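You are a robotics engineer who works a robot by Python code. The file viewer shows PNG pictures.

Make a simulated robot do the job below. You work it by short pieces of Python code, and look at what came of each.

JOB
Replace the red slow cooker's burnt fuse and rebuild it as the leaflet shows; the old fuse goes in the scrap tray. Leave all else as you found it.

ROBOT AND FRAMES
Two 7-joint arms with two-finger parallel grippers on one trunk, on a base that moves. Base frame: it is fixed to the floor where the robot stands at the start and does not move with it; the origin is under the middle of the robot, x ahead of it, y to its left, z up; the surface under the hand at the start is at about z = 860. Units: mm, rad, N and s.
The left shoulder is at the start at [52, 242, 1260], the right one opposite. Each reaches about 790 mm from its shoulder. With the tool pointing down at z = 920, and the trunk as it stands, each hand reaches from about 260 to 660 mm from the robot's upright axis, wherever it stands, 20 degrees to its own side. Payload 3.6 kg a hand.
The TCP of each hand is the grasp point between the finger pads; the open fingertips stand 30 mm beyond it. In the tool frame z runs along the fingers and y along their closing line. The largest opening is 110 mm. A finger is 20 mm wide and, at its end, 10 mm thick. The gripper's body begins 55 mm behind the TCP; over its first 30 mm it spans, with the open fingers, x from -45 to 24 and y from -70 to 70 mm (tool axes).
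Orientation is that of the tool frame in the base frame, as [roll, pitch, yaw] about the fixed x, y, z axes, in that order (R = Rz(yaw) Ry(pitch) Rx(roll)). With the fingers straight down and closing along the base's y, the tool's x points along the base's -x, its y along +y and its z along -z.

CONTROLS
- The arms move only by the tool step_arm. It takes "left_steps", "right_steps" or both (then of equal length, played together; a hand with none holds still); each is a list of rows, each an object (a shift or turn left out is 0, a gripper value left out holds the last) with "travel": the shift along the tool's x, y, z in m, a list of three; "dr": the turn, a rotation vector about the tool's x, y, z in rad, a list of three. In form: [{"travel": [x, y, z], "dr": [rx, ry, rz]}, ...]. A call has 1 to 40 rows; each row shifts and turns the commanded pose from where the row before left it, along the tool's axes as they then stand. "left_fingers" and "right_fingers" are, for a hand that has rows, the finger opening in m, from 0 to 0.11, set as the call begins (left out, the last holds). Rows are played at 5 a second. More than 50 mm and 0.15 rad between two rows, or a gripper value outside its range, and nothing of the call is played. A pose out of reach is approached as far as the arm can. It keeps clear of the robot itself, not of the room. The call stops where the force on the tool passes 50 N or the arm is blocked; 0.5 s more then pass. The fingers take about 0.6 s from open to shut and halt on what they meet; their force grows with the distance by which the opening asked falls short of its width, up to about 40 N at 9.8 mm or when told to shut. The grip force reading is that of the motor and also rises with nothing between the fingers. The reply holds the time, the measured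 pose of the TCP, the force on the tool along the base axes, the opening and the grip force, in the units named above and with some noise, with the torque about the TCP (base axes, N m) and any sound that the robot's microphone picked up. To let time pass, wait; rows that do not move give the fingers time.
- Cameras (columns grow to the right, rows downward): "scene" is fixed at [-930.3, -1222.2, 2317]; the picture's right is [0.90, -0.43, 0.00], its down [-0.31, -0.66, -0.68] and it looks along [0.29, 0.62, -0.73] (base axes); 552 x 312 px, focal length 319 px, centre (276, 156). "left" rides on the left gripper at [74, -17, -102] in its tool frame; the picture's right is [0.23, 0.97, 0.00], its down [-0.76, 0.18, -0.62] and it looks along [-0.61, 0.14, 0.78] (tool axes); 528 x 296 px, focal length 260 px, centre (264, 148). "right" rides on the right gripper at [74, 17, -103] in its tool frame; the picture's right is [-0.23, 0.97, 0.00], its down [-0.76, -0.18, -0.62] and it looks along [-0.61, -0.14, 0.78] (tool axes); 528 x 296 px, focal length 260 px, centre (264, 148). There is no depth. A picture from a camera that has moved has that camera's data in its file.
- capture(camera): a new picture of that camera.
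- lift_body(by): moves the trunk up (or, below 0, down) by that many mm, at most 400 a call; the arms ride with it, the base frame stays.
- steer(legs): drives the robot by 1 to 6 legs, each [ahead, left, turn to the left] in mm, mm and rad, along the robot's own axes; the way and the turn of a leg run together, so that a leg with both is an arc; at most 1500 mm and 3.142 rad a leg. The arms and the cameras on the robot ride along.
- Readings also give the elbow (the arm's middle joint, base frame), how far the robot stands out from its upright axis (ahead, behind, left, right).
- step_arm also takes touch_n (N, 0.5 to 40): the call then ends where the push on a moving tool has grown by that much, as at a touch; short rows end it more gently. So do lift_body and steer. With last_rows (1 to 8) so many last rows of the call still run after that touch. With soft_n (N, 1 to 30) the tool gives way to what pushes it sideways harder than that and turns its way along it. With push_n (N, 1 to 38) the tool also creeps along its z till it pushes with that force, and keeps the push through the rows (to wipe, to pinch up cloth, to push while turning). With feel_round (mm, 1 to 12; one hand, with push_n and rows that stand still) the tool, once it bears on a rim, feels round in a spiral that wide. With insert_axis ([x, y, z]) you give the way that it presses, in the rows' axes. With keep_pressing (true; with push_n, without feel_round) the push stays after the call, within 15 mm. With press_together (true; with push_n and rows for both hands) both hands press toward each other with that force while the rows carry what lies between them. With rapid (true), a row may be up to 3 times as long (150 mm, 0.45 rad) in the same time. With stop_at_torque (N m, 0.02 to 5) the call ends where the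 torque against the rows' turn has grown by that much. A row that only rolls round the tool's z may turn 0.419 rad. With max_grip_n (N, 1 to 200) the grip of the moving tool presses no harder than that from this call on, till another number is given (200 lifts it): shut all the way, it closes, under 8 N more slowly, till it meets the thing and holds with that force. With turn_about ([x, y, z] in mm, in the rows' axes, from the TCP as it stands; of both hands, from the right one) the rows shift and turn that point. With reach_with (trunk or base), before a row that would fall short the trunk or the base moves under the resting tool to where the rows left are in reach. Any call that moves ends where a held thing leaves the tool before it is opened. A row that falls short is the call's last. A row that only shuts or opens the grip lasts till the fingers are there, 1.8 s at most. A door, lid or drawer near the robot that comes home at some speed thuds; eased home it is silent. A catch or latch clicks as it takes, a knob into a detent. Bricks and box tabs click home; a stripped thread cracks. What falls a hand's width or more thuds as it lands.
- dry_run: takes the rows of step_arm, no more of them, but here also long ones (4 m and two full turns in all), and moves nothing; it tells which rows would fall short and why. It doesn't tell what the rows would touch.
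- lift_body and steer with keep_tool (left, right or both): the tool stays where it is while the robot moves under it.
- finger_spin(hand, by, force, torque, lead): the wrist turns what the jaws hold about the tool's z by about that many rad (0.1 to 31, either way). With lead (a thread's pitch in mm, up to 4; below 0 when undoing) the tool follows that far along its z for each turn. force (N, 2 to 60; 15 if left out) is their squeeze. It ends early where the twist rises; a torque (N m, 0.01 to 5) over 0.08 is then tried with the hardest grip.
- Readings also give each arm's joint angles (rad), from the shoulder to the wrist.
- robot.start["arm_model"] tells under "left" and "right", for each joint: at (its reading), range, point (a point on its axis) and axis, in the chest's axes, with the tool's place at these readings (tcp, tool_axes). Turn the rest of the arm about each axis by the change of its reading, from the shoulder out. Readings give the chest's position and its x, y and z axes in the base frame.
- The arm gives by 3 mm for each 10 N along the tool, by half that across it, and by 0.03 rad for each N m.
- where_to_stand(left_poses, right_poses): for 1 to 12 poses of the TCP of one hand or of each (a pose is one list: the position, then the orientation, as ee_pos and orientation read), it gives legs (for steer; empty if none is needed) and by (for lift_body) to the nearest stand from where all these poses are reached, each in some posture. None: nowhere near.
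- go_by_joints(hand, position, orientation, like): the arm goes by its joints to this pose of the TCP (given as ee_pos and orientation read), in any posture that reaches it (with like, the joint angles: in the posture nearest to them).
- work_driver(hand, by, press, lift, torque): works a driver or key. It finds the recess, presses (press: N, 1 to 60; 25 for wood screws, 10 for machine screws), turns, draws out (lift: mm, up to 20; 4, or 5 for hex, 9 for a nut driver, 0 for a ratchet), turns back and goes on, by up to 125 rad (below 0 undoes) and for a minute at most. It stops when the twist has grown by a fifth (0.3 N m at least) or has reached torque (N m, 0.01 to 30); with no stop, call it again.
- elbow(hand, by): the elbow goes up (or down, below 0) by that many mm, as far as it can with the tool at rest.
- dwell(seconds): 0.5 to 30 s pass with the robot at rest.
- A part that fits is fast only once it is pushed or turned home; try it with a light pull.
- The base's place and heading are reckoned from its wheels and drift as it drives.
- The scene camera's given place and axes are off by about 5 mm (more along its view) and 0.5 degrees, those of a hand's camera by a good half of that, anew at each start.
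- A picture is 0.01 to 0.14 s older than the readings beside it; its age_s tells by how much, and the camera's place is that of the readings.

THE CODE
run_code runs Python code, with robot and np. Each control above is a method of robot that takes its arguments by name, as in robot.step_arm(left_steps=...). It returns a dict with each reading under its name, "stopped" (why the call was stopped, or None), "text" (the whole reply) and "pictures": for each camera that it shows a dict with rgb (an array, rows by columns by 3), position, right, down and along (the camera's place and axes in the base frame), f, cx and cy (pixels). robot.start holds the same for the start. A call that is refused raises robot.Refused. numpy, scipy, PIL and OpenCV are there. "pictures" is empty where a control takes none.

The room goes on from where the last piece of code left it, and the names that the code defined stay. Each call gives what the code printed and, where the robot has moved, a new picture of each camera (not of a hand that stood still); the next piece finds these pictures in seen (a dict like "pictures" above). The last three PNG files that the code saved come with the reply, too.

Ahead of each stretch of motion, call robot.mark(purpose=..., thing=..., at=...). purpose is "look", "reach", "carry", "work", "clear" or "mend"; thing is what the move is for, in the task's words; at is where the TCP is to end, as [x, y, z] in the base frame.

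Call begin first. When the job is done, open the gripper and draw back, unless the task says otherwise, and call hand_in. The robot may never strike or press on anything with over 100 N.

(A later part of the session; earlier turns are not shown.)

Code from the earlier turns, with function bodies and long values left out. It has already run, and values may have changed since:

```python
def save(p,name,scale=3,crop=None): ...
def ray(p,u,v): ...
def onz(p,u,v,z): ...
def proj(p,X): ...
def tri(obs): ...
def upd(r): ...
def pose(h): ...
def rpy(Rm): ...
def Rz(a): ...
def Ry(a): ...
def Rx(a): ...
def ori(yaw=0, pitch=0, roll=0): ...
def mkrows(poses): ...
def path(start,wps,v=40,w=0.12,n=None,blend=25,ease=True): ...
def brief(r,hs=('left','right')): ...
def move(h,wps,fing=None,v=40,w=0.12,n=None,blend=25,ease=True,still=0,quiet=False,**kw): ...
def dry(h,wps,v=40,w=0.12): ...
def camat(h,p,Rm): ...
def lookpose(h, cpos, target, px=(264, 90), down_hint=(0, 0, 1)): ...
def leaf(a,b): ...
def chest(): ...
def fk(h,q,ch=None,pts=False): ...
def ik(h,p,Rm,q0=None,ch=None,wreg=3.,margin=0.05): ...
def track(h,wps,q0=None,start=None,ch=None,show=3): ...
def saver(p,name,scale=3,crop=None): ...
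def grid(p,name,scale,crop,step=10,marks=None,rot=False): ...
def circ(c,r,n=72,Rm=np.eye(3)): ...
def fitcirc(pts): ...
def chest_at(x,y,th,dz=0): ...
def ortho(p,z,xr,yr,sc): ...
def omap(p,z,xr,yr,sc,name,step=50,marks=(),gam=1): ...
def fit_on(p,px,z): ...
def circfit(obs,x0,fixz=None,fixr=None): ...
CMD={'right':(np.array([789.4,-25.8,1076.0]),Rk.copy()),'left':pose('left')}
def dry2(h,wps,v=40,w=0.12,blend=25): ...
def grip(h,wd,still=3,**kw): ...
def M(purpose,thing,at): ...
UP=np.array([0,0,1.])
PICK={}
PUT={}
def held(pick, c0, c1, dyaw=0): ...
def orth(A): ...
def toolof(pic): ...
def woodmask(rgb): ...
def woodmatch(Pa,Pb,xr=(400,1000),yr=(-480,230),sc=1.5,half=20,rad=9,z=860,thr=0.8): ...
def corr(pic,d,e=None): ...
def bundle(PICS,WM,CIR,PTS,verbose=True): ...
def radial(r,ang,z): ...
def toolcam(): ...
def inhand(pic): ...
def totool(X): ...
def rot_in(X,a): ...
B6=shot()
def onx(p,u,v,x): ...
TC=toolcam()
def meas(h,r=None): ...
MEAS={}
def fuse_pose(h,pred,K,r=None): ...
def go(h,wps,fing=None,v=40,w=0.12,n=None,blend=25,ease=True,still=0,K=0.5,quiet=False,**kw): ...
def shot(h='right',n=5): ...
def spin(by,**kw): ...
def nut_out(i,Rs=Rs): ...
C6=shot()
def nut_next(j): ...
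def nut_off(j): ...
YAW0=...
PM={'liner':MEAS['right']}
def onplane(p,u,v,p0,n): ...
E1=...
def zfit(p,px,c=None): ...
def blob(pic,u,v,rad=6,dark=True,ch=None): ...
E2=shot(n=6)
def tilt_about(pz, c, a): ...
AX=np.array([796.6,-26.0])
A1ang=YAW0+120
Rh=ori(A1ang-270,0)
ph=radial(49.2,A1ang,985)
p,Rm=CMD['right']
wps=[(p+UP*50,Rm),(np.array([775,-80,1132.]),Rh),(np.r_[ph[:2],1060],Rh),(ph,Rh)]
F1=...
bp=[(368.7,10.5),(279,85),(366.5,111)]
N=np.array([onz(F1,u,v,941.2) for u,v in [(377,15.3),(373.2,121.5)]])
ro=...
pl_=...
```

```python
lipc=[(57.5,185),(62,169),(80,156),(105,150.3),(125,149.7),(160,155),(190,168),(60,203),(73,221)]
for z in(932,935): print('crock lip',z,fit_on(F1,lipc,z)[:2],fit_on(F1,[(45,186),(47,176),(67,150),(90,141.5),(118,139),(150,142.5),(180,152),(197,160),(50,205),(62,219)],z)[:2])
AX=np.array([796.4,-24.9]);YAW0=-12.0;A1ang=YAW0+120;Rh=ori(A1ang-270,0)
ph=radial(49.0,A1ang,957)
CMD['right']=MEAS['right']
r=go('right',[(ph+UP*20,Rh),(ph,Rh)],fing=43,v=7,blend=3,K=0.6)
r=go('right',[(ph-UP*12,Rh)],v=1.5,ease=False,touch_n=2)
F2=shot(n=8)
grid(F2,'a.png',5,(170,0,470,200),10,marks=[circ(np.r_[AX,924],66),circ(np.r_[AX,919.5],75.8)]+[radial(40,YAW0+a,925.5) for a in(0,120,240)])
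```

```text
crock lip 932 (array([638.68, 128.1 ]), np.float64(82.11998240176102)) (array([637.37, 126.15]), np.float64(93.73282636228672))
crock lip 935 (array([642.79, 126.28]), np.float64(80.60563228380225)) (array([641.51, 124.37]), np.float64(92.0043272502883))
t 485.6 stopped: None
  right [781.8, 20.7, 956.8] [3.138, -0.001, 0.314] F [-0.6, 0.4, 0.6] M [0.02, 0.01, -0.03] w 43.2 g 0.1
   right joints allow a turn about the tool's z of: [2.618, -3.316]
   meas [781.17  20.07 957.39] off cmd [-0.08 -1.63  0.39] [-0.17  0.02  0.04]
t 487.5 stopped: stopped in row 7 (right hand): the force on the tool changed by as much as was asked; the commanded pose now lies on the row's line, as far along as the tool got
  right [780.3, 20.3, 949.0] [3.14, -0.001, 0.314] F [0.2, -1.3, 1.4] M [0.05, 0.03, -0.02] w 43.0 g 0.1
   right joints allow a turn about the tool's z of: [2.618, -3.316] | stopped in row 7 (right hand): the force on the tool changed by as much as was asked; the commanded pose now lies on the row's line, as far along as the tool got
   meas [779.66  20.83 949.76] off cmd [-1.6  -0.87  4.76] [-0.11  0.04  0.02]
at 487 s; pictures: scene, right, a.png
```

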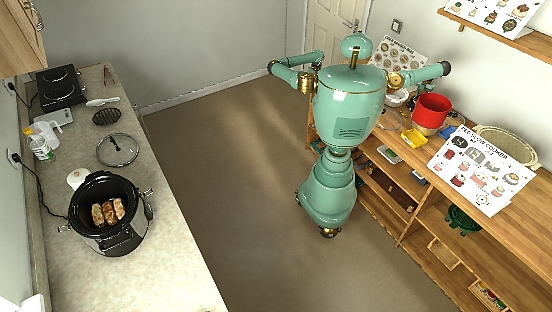

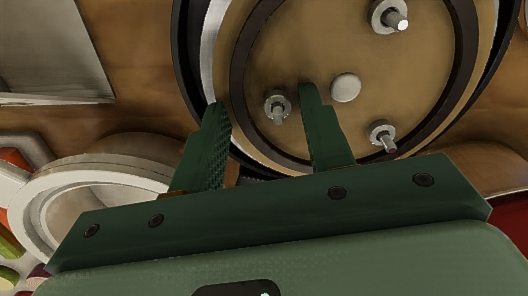

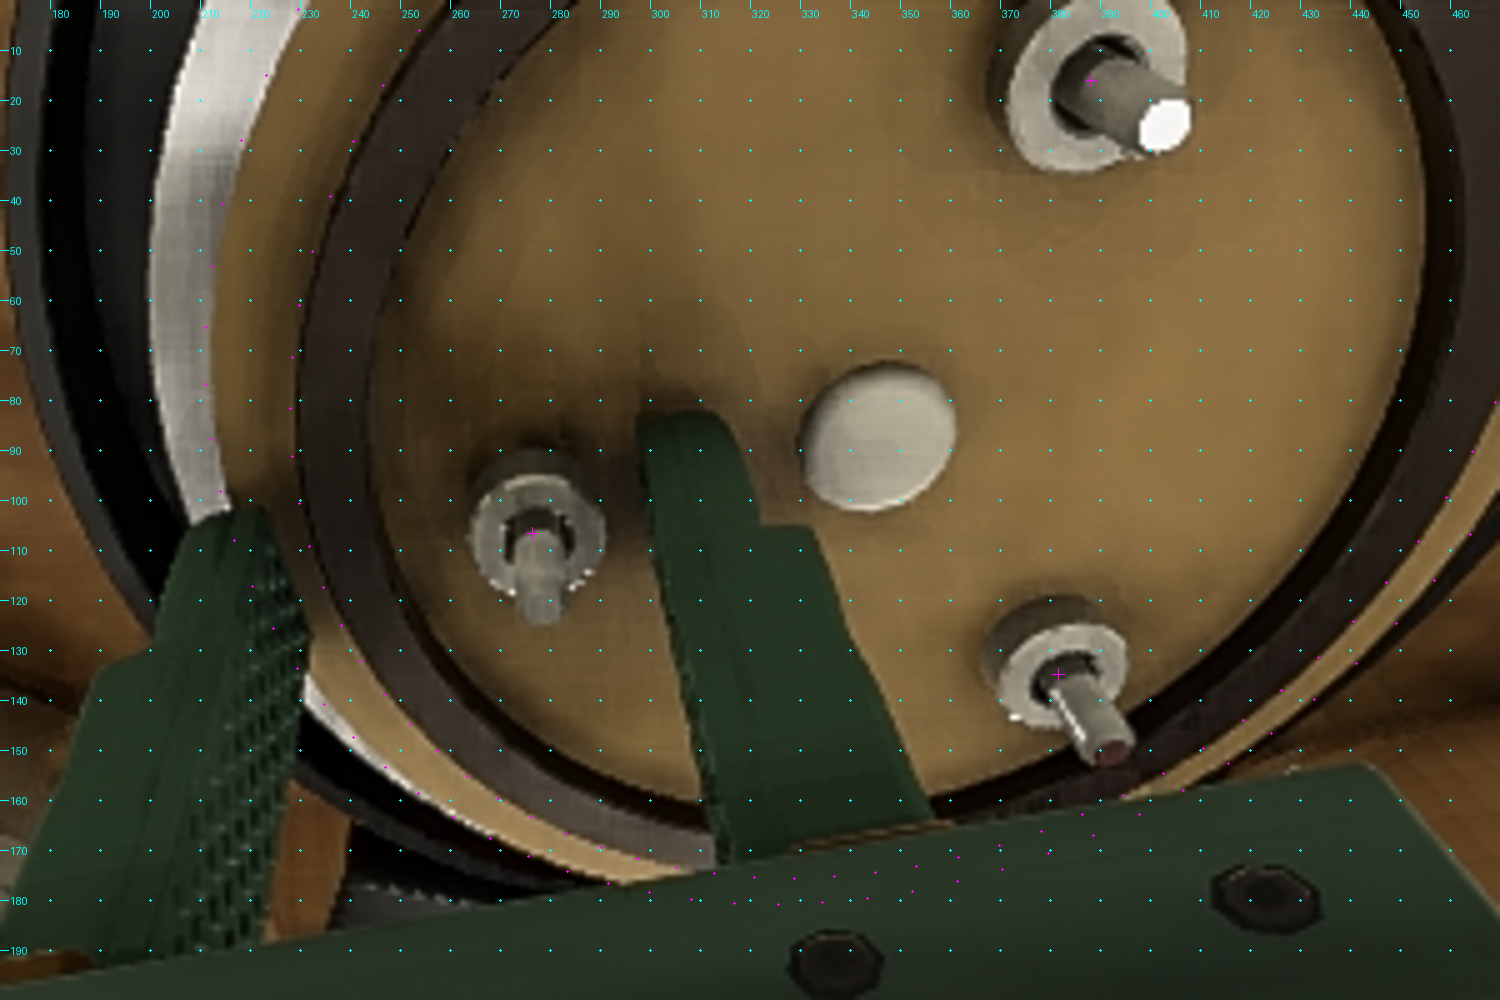

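```python
def ontz(u,v,z):
    o,d=ray(TC,u,v);return o+d*(z-o[2])/d[2]
b=ontz(277.6,107.5,24.2);print('bush in tool',b)
p,Rm=CMD['right']
r=go('right',[(p+Rm@[b[0],b[1]-9.0,0]+UP*0.4,Rm)],n=1,quiet=True,K=0)
r=grip('right',0,still=1)
PICK['heater']=CMD['right'];PM['heater']=MEAS['right']
F3=shot(n=8)
M('carry','heater plate',CMD['right'][0]+UP*60)
p,Rm=CMD['right']
r=go('right',[(p+UP*12,Rm)],v=2.5,K=0,still=2,touch_n=10)
F4=shot(n=8)
grid(F3,'a.png',4,(170,0,500,200),10);grid(F4,'b.png',4,(170,0,500,200),10)
```

```text
bush in tool [ 1.15  9.14 24.2 ]
t 489.0 stopped: None
  right [780.3, 20.0, 950.2] [3.141, -0.001, 0.316] F [-1.3, -0.2, 2.2] M [0.08, 0.06, 0.01] w 32.7 g 40.1
   right joints allow a turn about the tool's z of: [2.618, -3.316]
   meas [781.33  20.03 950.14] off cmd [ 0.53 -1.02 -0.03] [ 0.09 -0.01 -0.13]
t 491.0 stopped: None
  right [781.4, 21.3, 961.0] [-3.14, -0.003, 0.318] F [0.2, 0.6, -2.6] M [0.13, 0.0, 0.04] w 32.7 g 39.4
   right joints allow a turn about the tool's z of: [2.618, -3.316]
   meas [780.93  20.33 961.49] off cmd [ 0.14 -0.72 -0.68] [ 0.2  0.1 -0.2]
at 491 s; pictures: scene, right, a.png, b.png
```

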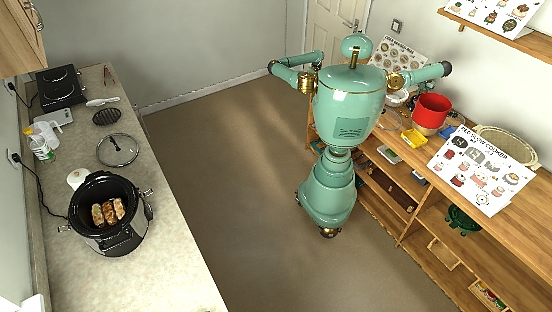

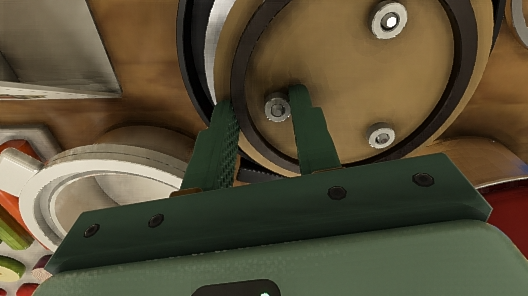

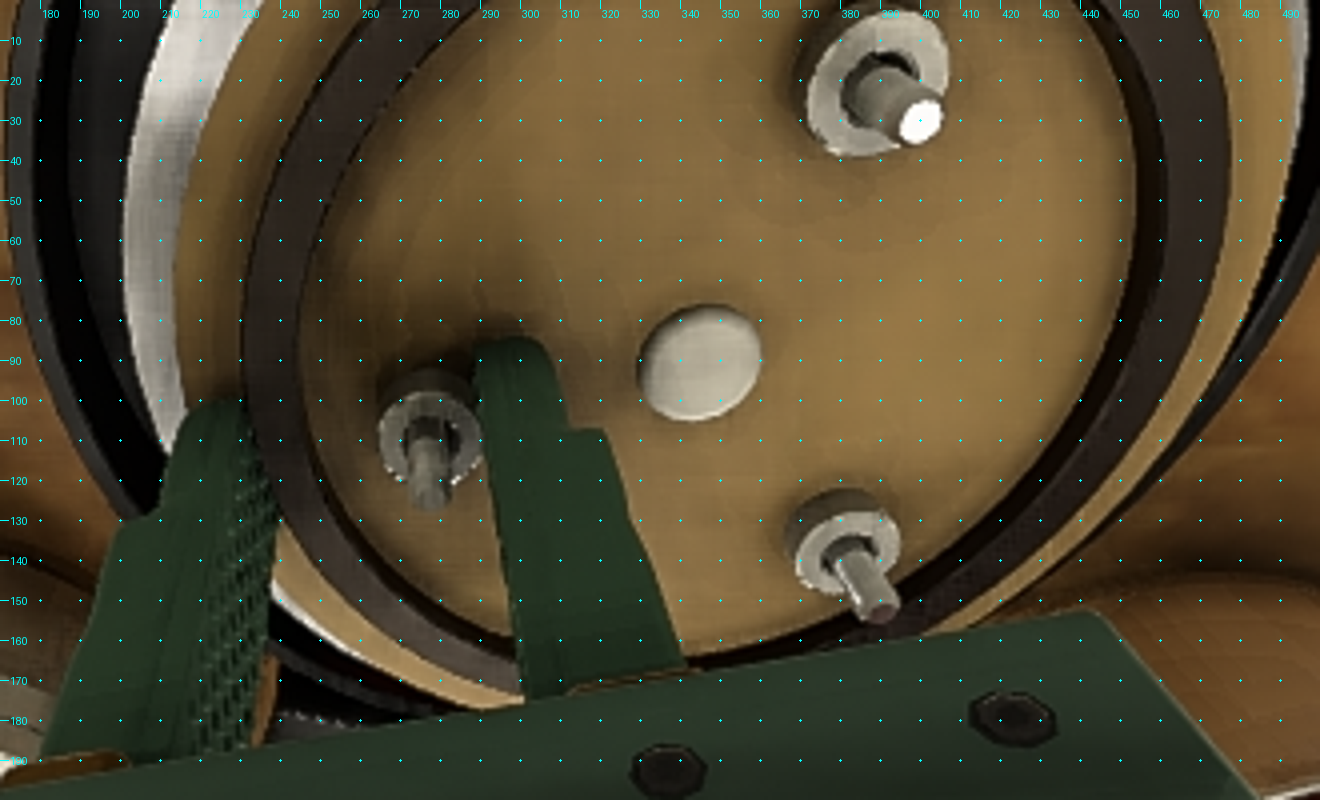

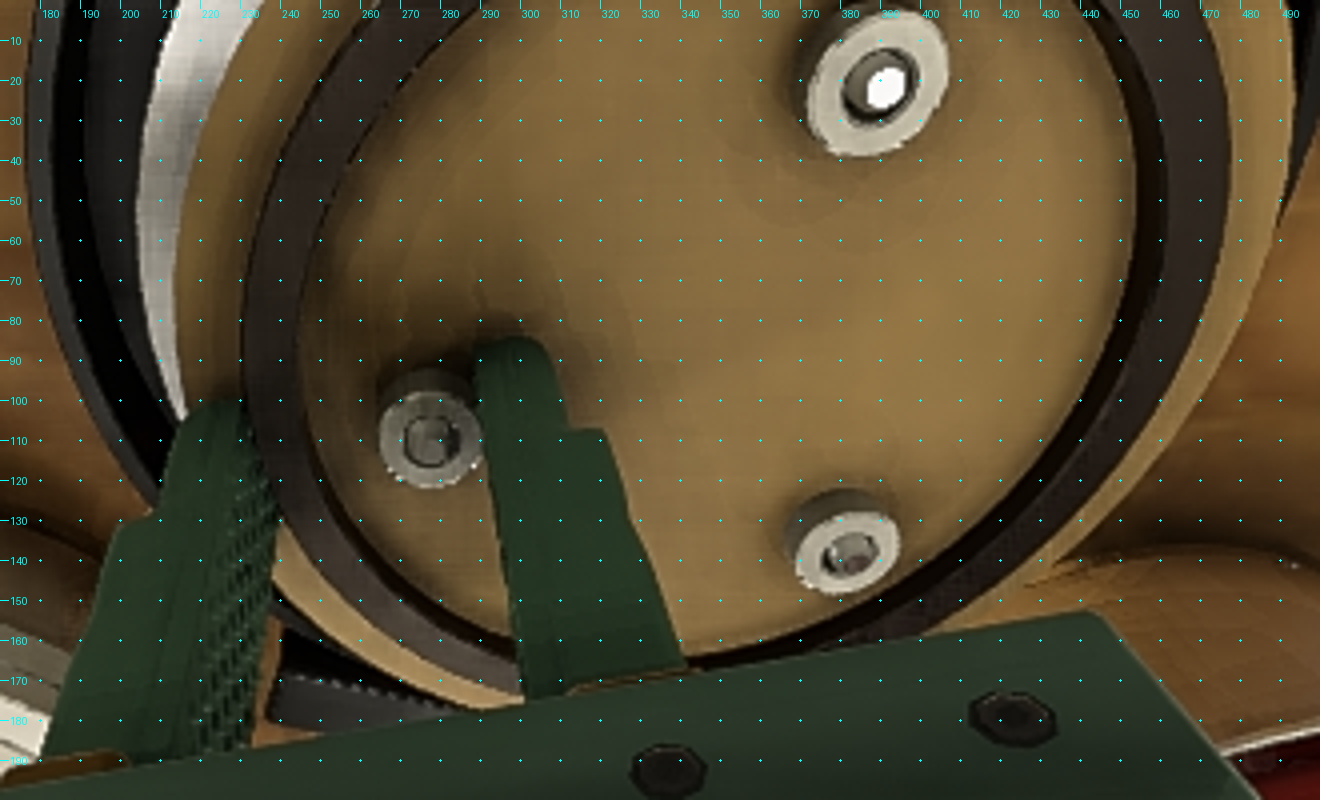

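```python
grid(B6,'a.png',4,(0,0,340,230),20,marks=[circ([641,126,934],81.5),circ([641,126,934],91.7)])
grid(C6,'b.png',3,(0,0,528,160),20,marks=[circ([641,126,934],81.5),circ([641,126,934],91.7)])
grid(F4,'c.png',6,(0,100,230,260),10,marks=[circ([641,126,934],81.5),circ([641,126,934],91.7)])
```

```text
at 491 s; pictures: a.png, b.png, c.png
```

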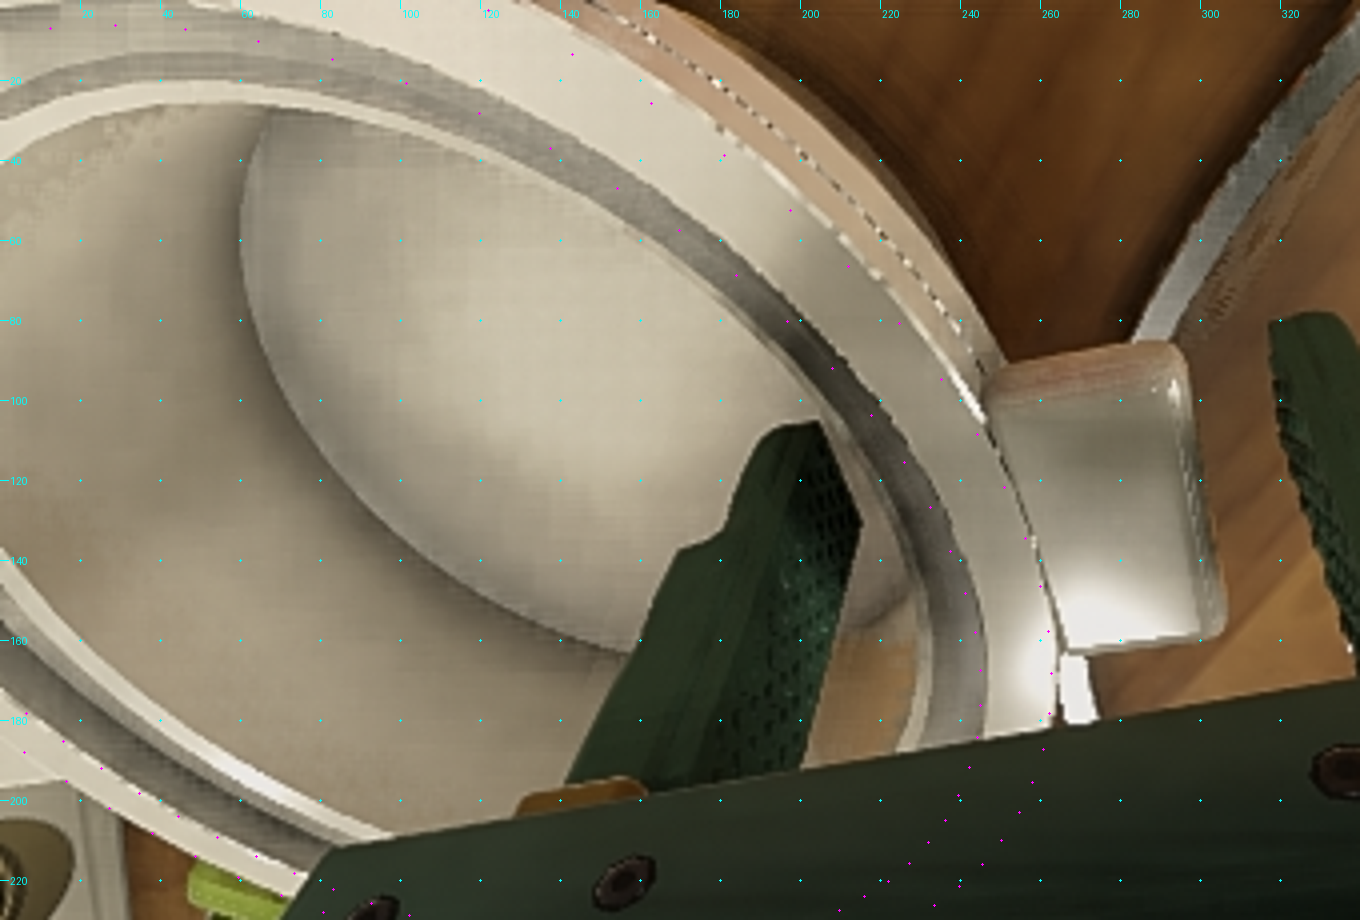

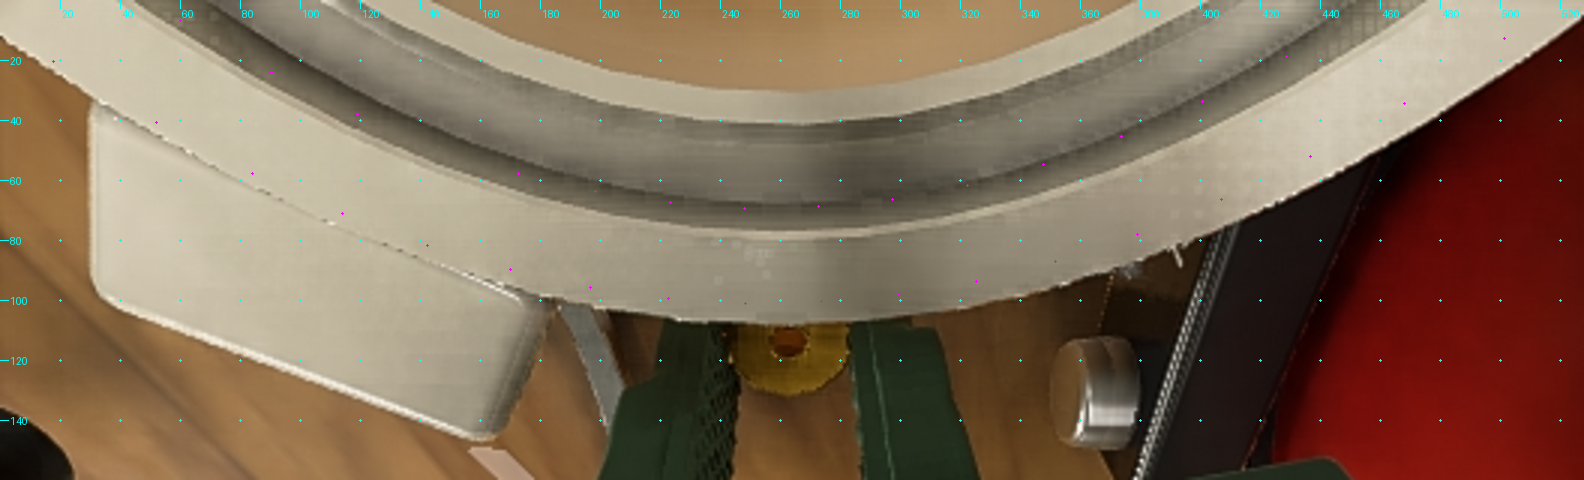

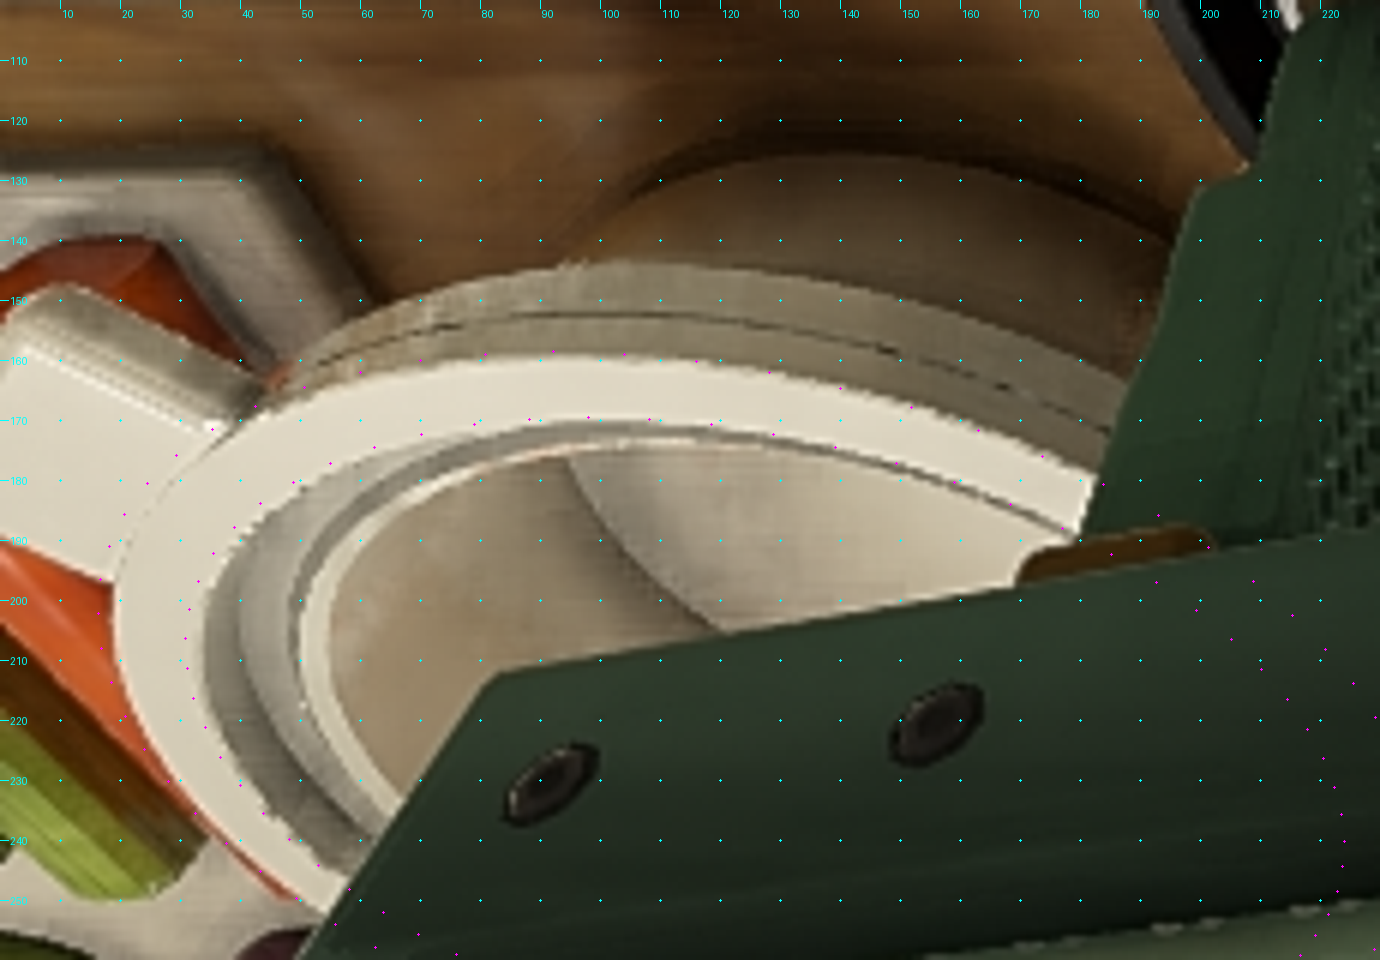

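```python
lb=[(45,0),(82,8),(120,22),(160,43),(200,78),(225,106),(240,135),(247,170),(0,171),(30,194),(77,218)]
lc=[(47,0),(80,24),(120,47),(160,63),(200,73),(260,79),(320,74),(380,54),(430,30),(476,0)]
lf=[(33.5,208),(37,193),(52,180),(75,172.5),(100,170),(130,172.5),(160,181),(178,189),(37,226),(57,246)]
c,r_,e=circfit([(B6,lb),(C6,lc),(F1,lipc),(F4,lf)],[641,126,934,81.5]);print(c,r_,e);CRC=c
print('ledge in',circfit([(B6,[(0,30),(30,21.5),(60,20),(100,27.5),(140,45),(180,73),(205,97),(222,124),(232,155),(231,180),(0,143),(40,182),(90,211)]),(C6,[(108,0),(140,19),(200,36),(260,41.5),(320,35.5),(370,17),(399,0)]),(F4,[(50,205),(53,195),(65,184),(90,175),(110,173),(52,220),(64,238)])],[641,126,928,72]))
HT0=np.r_[AX,916.5]
p,Rm=CMD['right']
tgt=np.r_[CRC[:2],916.5]
w1=(p+UP*48,Rm);w2=held(PM['heater'],HT0,tgt+UP*60);w3=held(PM['heater'],HT0,tgt+UP*26)
if dry2('right',[w1,w2,w3,(w3[0]-UP*20,w3[1])]):
    M('carry','heater plate',w3[0]-UP*14)
    r=go('right',[(p+UP*20,Rm),w1,w2,w3],v=20,blend=8,K=0.7)
    F5=shot(n=6);grid(F5,'a.png',4,(150,0,528,210),20,marks=[circ(CRC,81.5),circ(CRC,91.7)])
```

```text
[640.76 124.16 934.3 ] 82.03 0.92
ledge in (array([640.92, 123.58, 929.  ]), np.float64(73.17), 0.76)
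t 494.8 stopped: None
  right [625.9, 169.3, 974.7] [-3.14, -0.001, 0.316] F [-0.7, -0.9, -2.6] M [0.13, 0.04, -0.01] w 32.7 g 39.4
   right joints allow a turn about the tool's z of: [1.92, -4.014]
   meas [625.93 168.16 975.64] off cmd [ 0.24 -0.93 -0.5 ] [0.1  0.05 0.03]
at 495 s; pictures: scene, right, a.png
```

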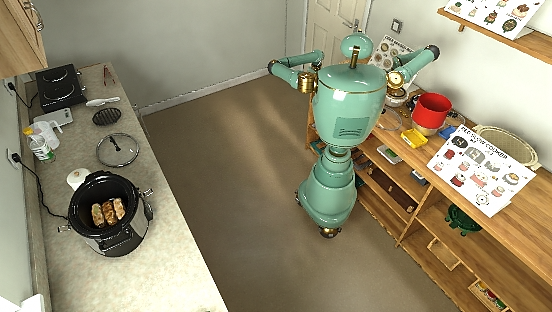

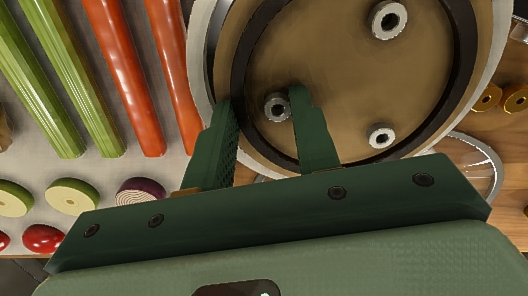

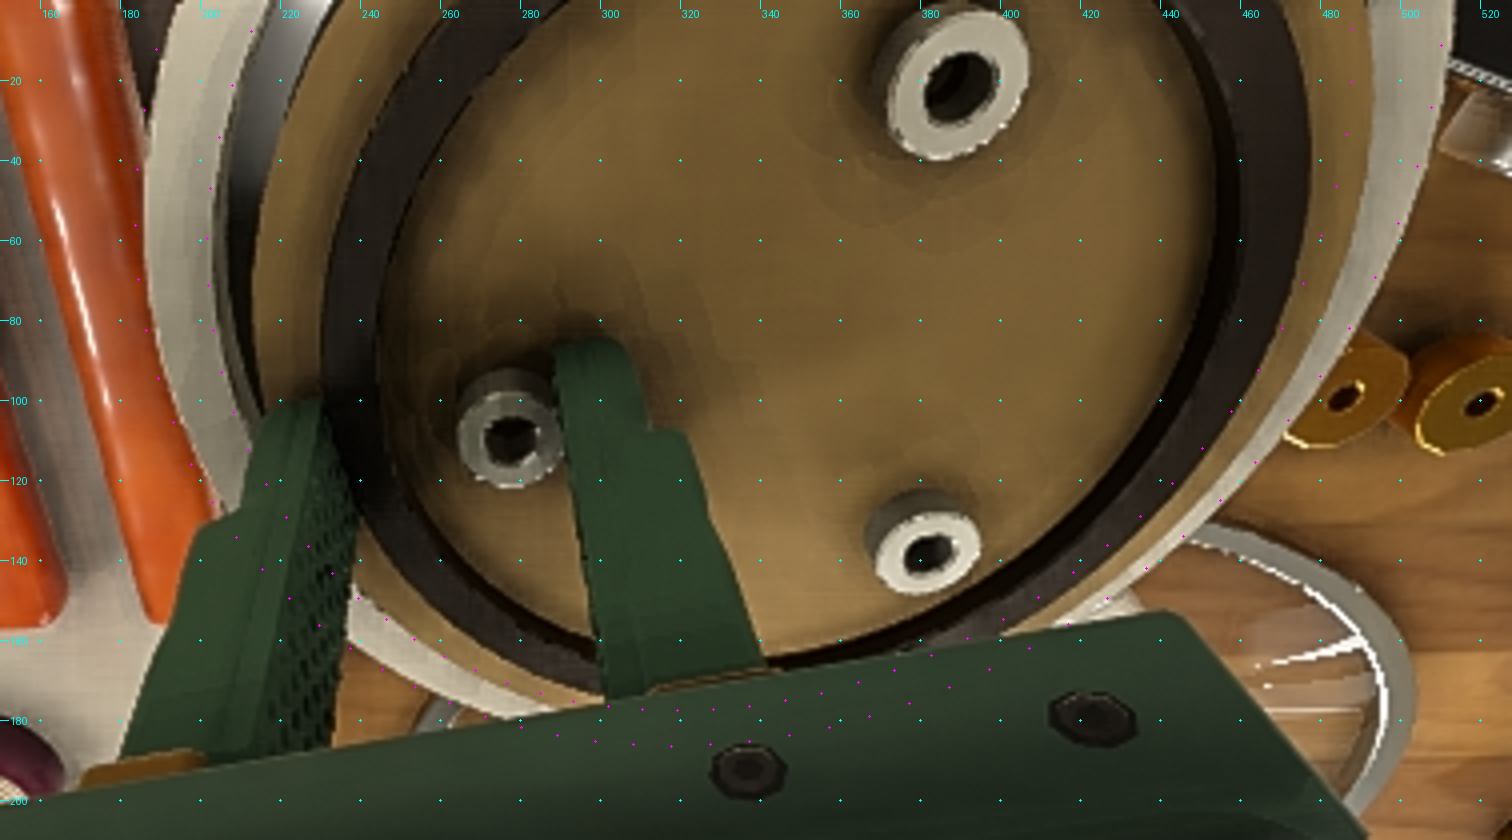

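```python
r=go('right',[(w3[0]-UP*22+[0,-0.8,0],w3[1])],v=2.5,ease=False,touch_n=3)
p,Rm=CMD['right']
if r['bad']: r=go('right',[(p-UP*0.8,Rm)],n=1,still=2,K=0)
F6=shot(n=6);grid(F6,'a.png',4,(150,0,528,210),20,marks=[circ(CRC,81.5),circ(CRC,91.7)])
```

```text
t 496.8 stopped: stopped in row 7 (right hand): the force on the tool changed by as much as was asked; the commanded pose now lies on the row's line, as far along as the tool got
  right [624.7, 167.9, 962.6] [-3.14, -0.003, 0.316] F [1.1, -0.3, -1.2] M [0.11, 0.06, -0.05] w 32.7 g 40.0
   right joints allow a turn about the tool's z of: [1.92, -4.014] | stopped in row 7 (right hand): the force on the tool changed by as much as was asked; the commanded pose now lies on the row's line, as far along as the tool got
   meas [625.01 168.4  962.43] off cmd [-0.68  0.11  8.3 ] [0.13 0.08 0.07]
t 497.5 stopped: None
  right [624.8, 167.9, 962.6] [-3.14, -0.001, 0.316] F [0.6, -0.4, -1.8] M [0.12, -0.01, -0.01] w 32.7 g 40.4
   right joints allow a turn about the tool's z of: [1.92, -4.014]
   meas [625.05 168.44 962.44] off cmd [0.04 0.05 0.81] [-0.   -0.06 -0.  ]
at 498 s; pictures: scene, right, a.png
```

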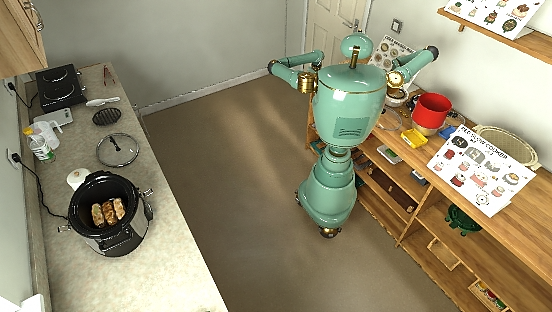

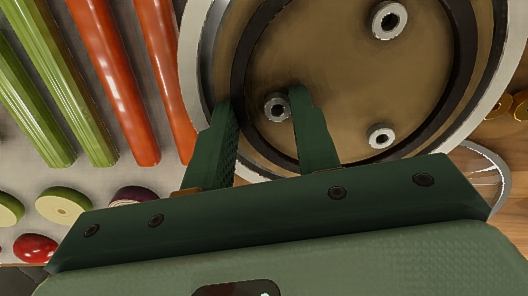

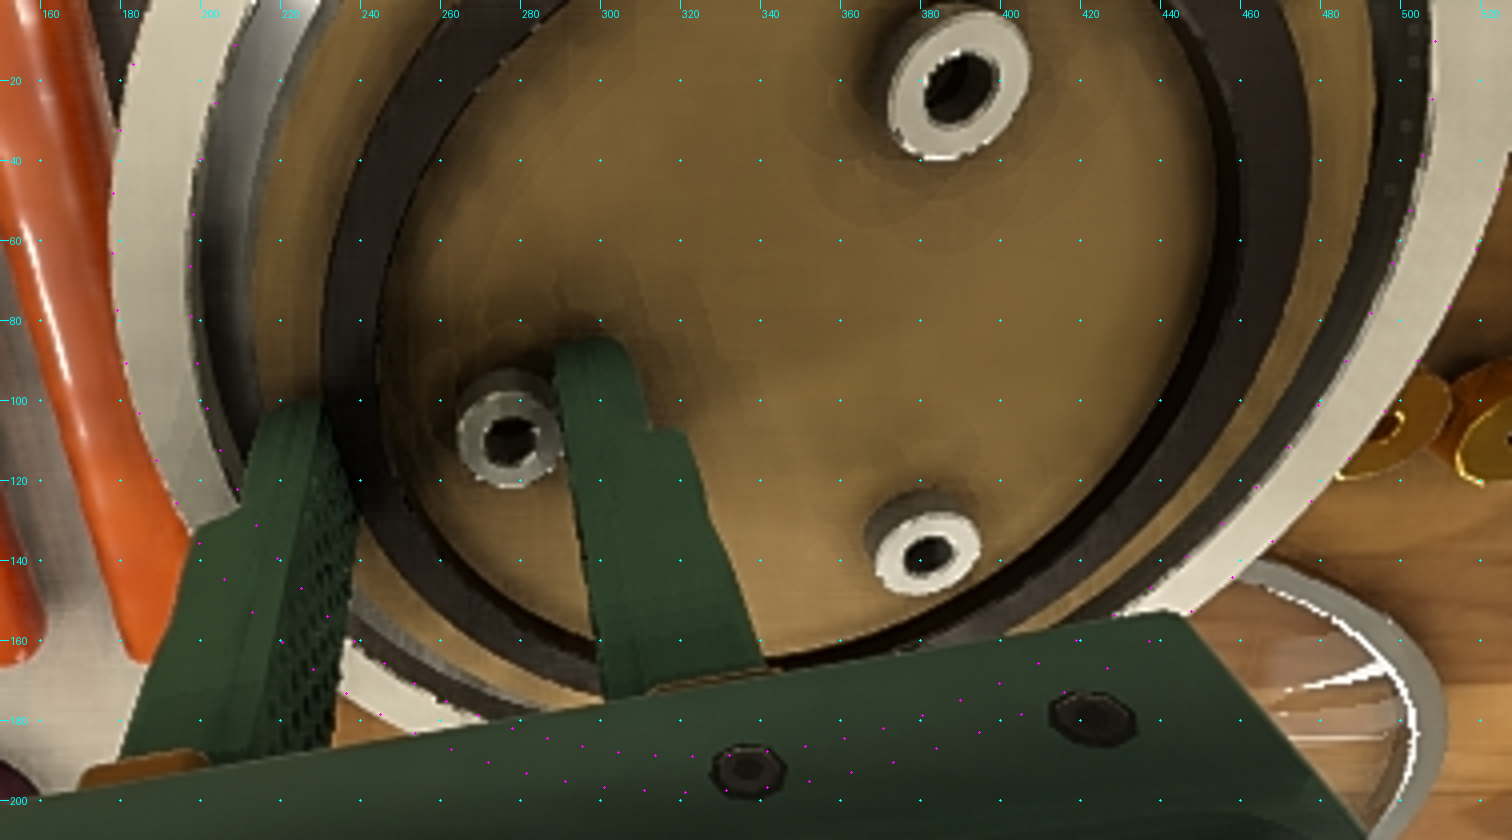

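```python
PUT['heater']=MEAS['right']
p,Rm=CMD['right']
M('clear','heater plate',p+UP*40)
r=grip('right',39,still=2,quiet=True)
F7=shot(n=6)
ps=np.r_[AX,985]
wps=[(p+UP*40,Rm),(np.r_[AX,1003],Rh),(ps,Rh)]
if dry2('right',wps):
    M('reach','heat shield',np.r_[AX,940])
    r=go('right',wps,v=28,blend=12,K=0.7)
    G1=shot(n=8);grid(G1,'a.png',5,(120,0,420,200),10,marks=[circ(np.r_[AX,921.5],8.5),circ(np.r_[AX,908],84)]+[radial(40,YAW0+a,941.2) for a in(0,120,240)])
```

```text
t 501.5 stopped: None
  right [797.0, -26.5, 986.7] [-3.14, 0.0, 0.316] F [0.2, -0.8, -0.1] M [0.02, -0.04, -0.03] w 38.3 g 0.1
   right joints allow a turn about the tool's z of: [2.793, -3.142]
   meas [796.34 -26.43 986.31] off cmd [-0.06 -1.53  1.31] [ 0.12  0.01 -0.13]
at 502 s; pictures: scene, right, a.png
```

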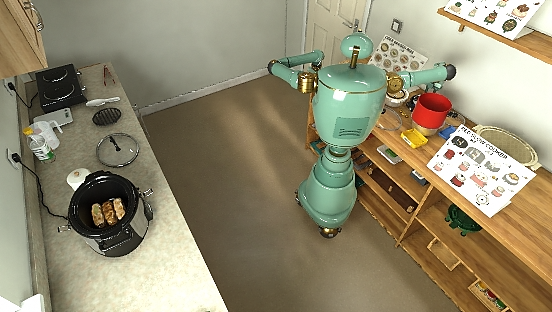

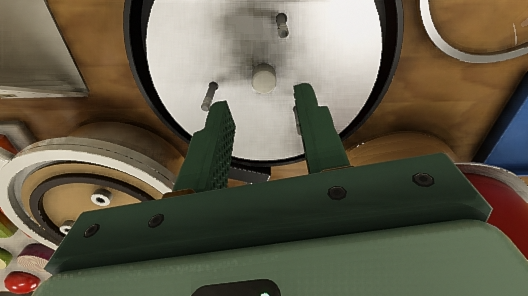

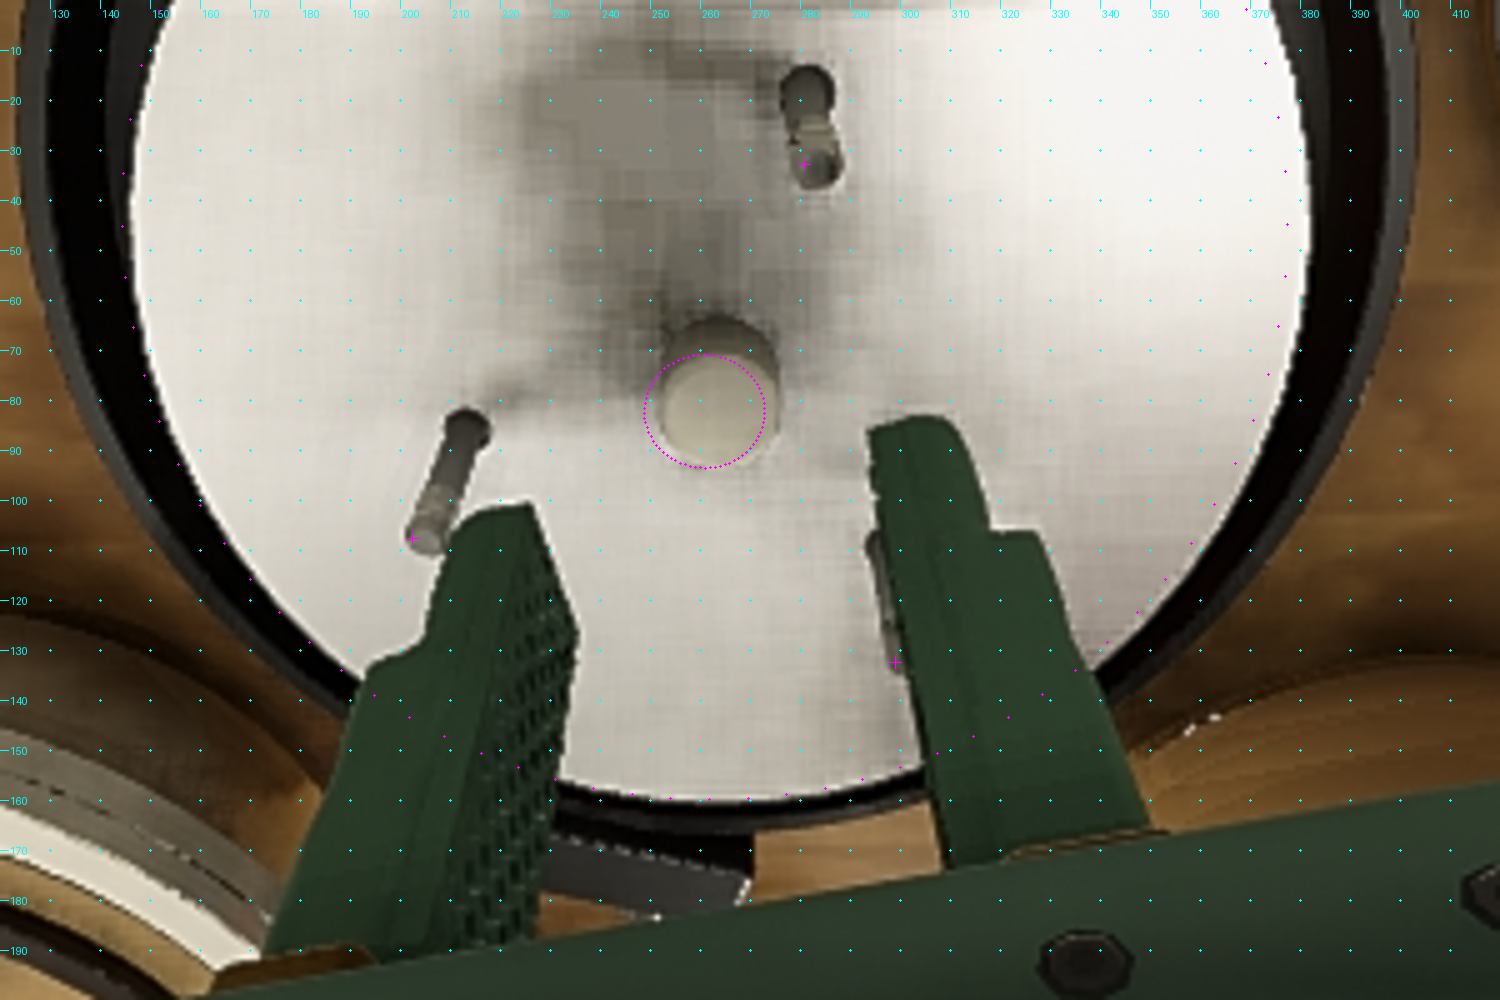

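```python
k=onz(G1,264,82.3,921.5);print('knob',k)
s0,s1=onz(G1,283.3,33.5,941.2),onz(G1,205,107.3,941.2);print('studs',s0,s1,np.linalg.norm(s0-s1))
for z in(904,906,908):
    h0,h1=onz(G1,281.5,18.5,z),onz(G1,213.3,86,z);print(z,h0,h1,np.linalg.norm(h0-h1),fit_on(G1,[(154,0),(148,22),(146,45),(150,75),(162,103),(178,124),(192,136),(231,156),(265,160),(304,153),(338,134),(362,108),(377,76),(382,48),(380,22),(374,0)],z)[:2])
print('base rim',zfit(G1,[(125,0),(123,25),(127,60),(140,90),(162,121),(188,144),(250,166.5),(290,164),(342,141),(375,109),(395,72),(403.5,35),(402,0)],k[:2]),zfit(G1,[(132,0),(129,25),(133,60),(146,90),(167,121),(189,140),(250,163),(290,160.5),(340,138),(370,108),(390,71),(398,35),(395,0)],k[:2]))
ps=np.r_[k[:2],939.5]
CMD['right']=MEAS['right']
r=go('right',[(ps+UP*25,Rh),(ps,Rh)],fing=28,v=12,blend=4,K=0.6)
G2=shot(n=6);grid(G2,'a.png',5,(120,0,420,200),10,marks=[circ(np.r_[k[:2],921.5],8.5)])
```

```text
knob [796.83 -27.04 921.5 ]
studs [835.37 -34.58 941.2 ] [784.55  11.47 941.2 ] 68.57639867979157
904 [835.25 -35.48 904.  ] [782.49  11.75 904.  ] 70.80773443046824 (array([795.28, -26.85]), np.float64(86.70621577251082))
906 [835.66 -35.32 906.  ] [783.46  11.4  906.  ] 70.06467544697057 (array([796.11, -26.79]), np.float64(85.7963175379009))
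908 [836.07 -35.17 908.  ] [784.42  11.06 908.  ] 69.3216164634729 (array([796.94, -26.72]), np.float64(84.88641930329732))
base rim (array([895.48, 104.33,   0.73]), np.float64(0.4753145605195937)) (array([894.43, 100.56,   0.65]), np.float64(0.46680742547920817))
t 503.2 stopped: None
  right [799.1, -24.4, 939.7] [3.137, -0.005, 0.315] F [0.0, 0.9, 0.4] M [-0.03, 0.05, 0.0] w 27.6 g 0.0
   right joints allow a turn about the tool's z of: [2.793, -3.142]
   meas [798.7  -24.48 939.9 ] off cmd [1.86 2.56 0.4 ] [-0.29  0.26 -0.04]
at 503 s; pictures: scene, right, a.png
```

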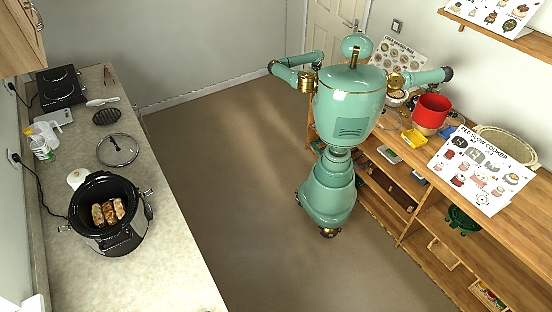

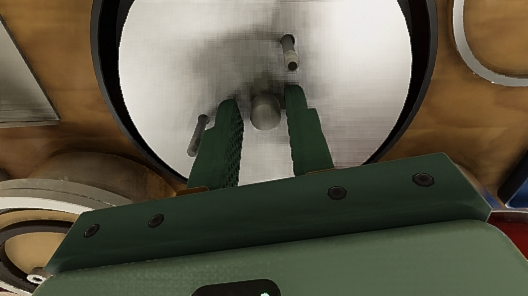

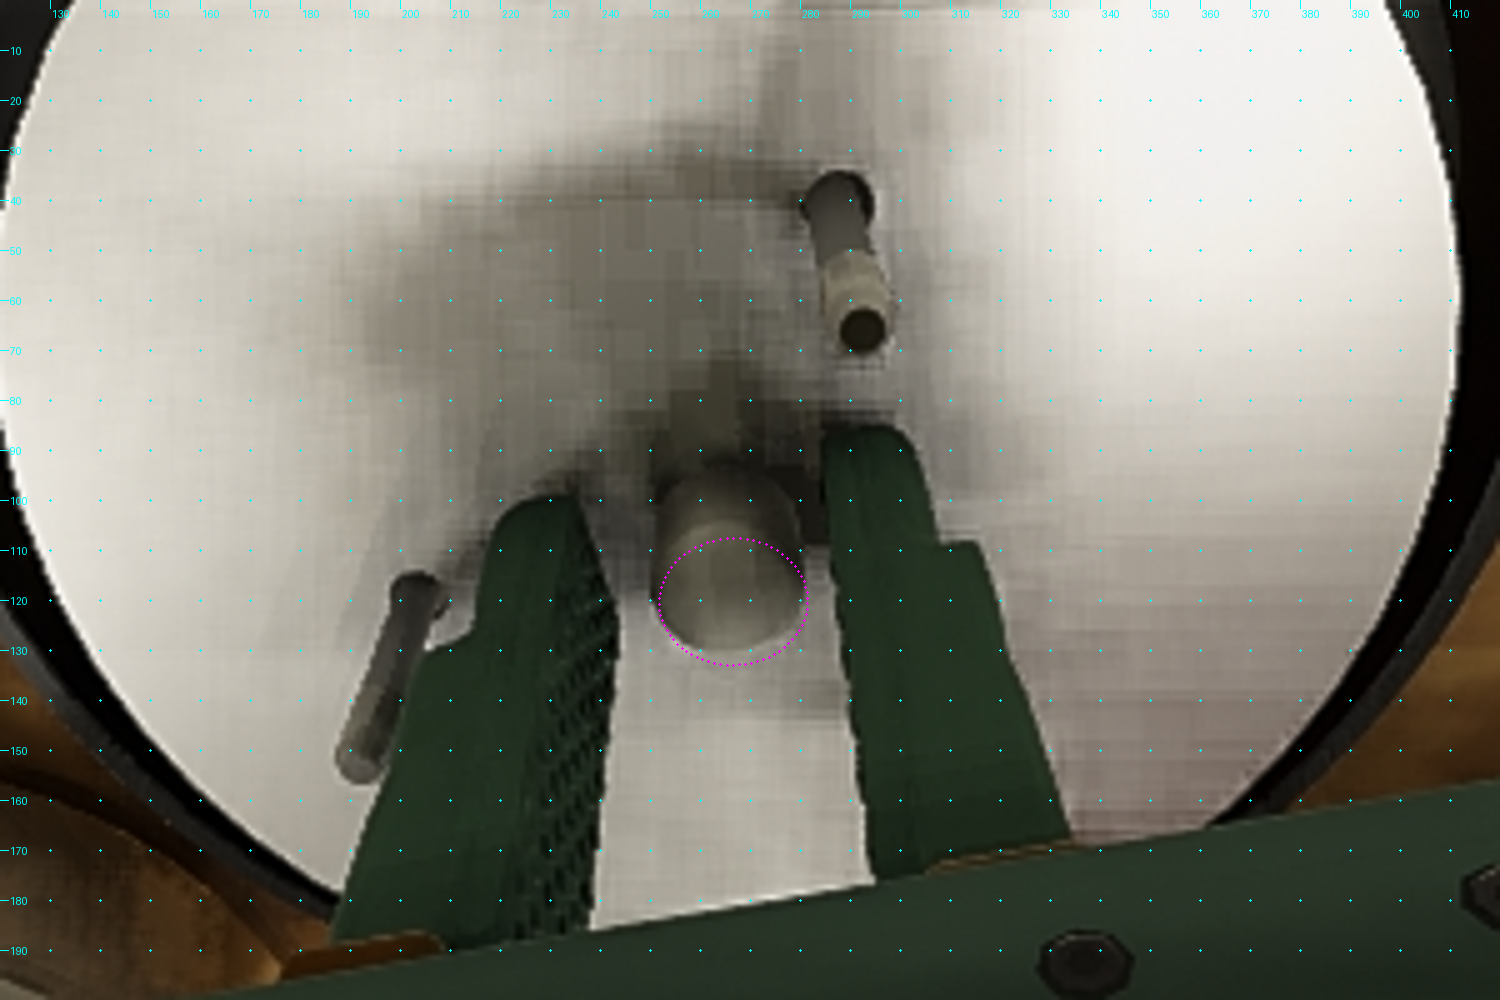

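```python
b=ontz(265.5,117.3,18.4);print(b)
p,Rm=MEAS['right'];CMD['right']=(p,CMD['right'][1])
r=go('right',[(p+Rm@[b[0],b[1],0],CMD['right'][1])],n=1,quiet=True,K=0)
r=grip('right',0,still=1)
PICK['shield']=CMD['right'];PM['shield']=MEAS['right']
G3=shot(n=8)
M('carry','heat shield',CMD['right'][0]+UP*60)
p,Rm=CMD['right']
r=go('right',[(p+UP*44,Rm)],v=3.5,K=0,touch_n=6)
G4=shot(n=8)
grid(G3,'a.png',4,(100,0,430,200),10);grid(G4,'b.png',4,(100,0,430,200),10)
```

```text
[-0.2   1.63 18.4 ]
t 504.2 stopped: None
  right [799.0, -25.7, 939.1] [3.137, -0.005, 0.315] F [0.3, 1.1, -0.4] M [-0.06, 0.04, 0.01] w 16.9 g 40.0
   right joints allow a turn about the tool's z of: [2.793, -3.142]
   meas [798.52 -25.93 939.48] off cmd [-0.49  0.16 -0.42] [-0.06  0.13 -0.1 ]
t 507.7 stopped: None
  right [798.1, -25.3, 982.9] [3.137, -0.005, 0.315] F [0.0, 0.7, -1.8] M [0.0, 0.02, 0.0] w 16.9 g 40.2
   right joints allow a turn about the tool's z of: [2.793, -3.142]
   meas [798.34 -25.39 983.06] off cmd [-0.67  0.7  -0.84] [-0.14  0.09 -0.07]
at 508 s; pictures: scene, right, a.png, b.png
```

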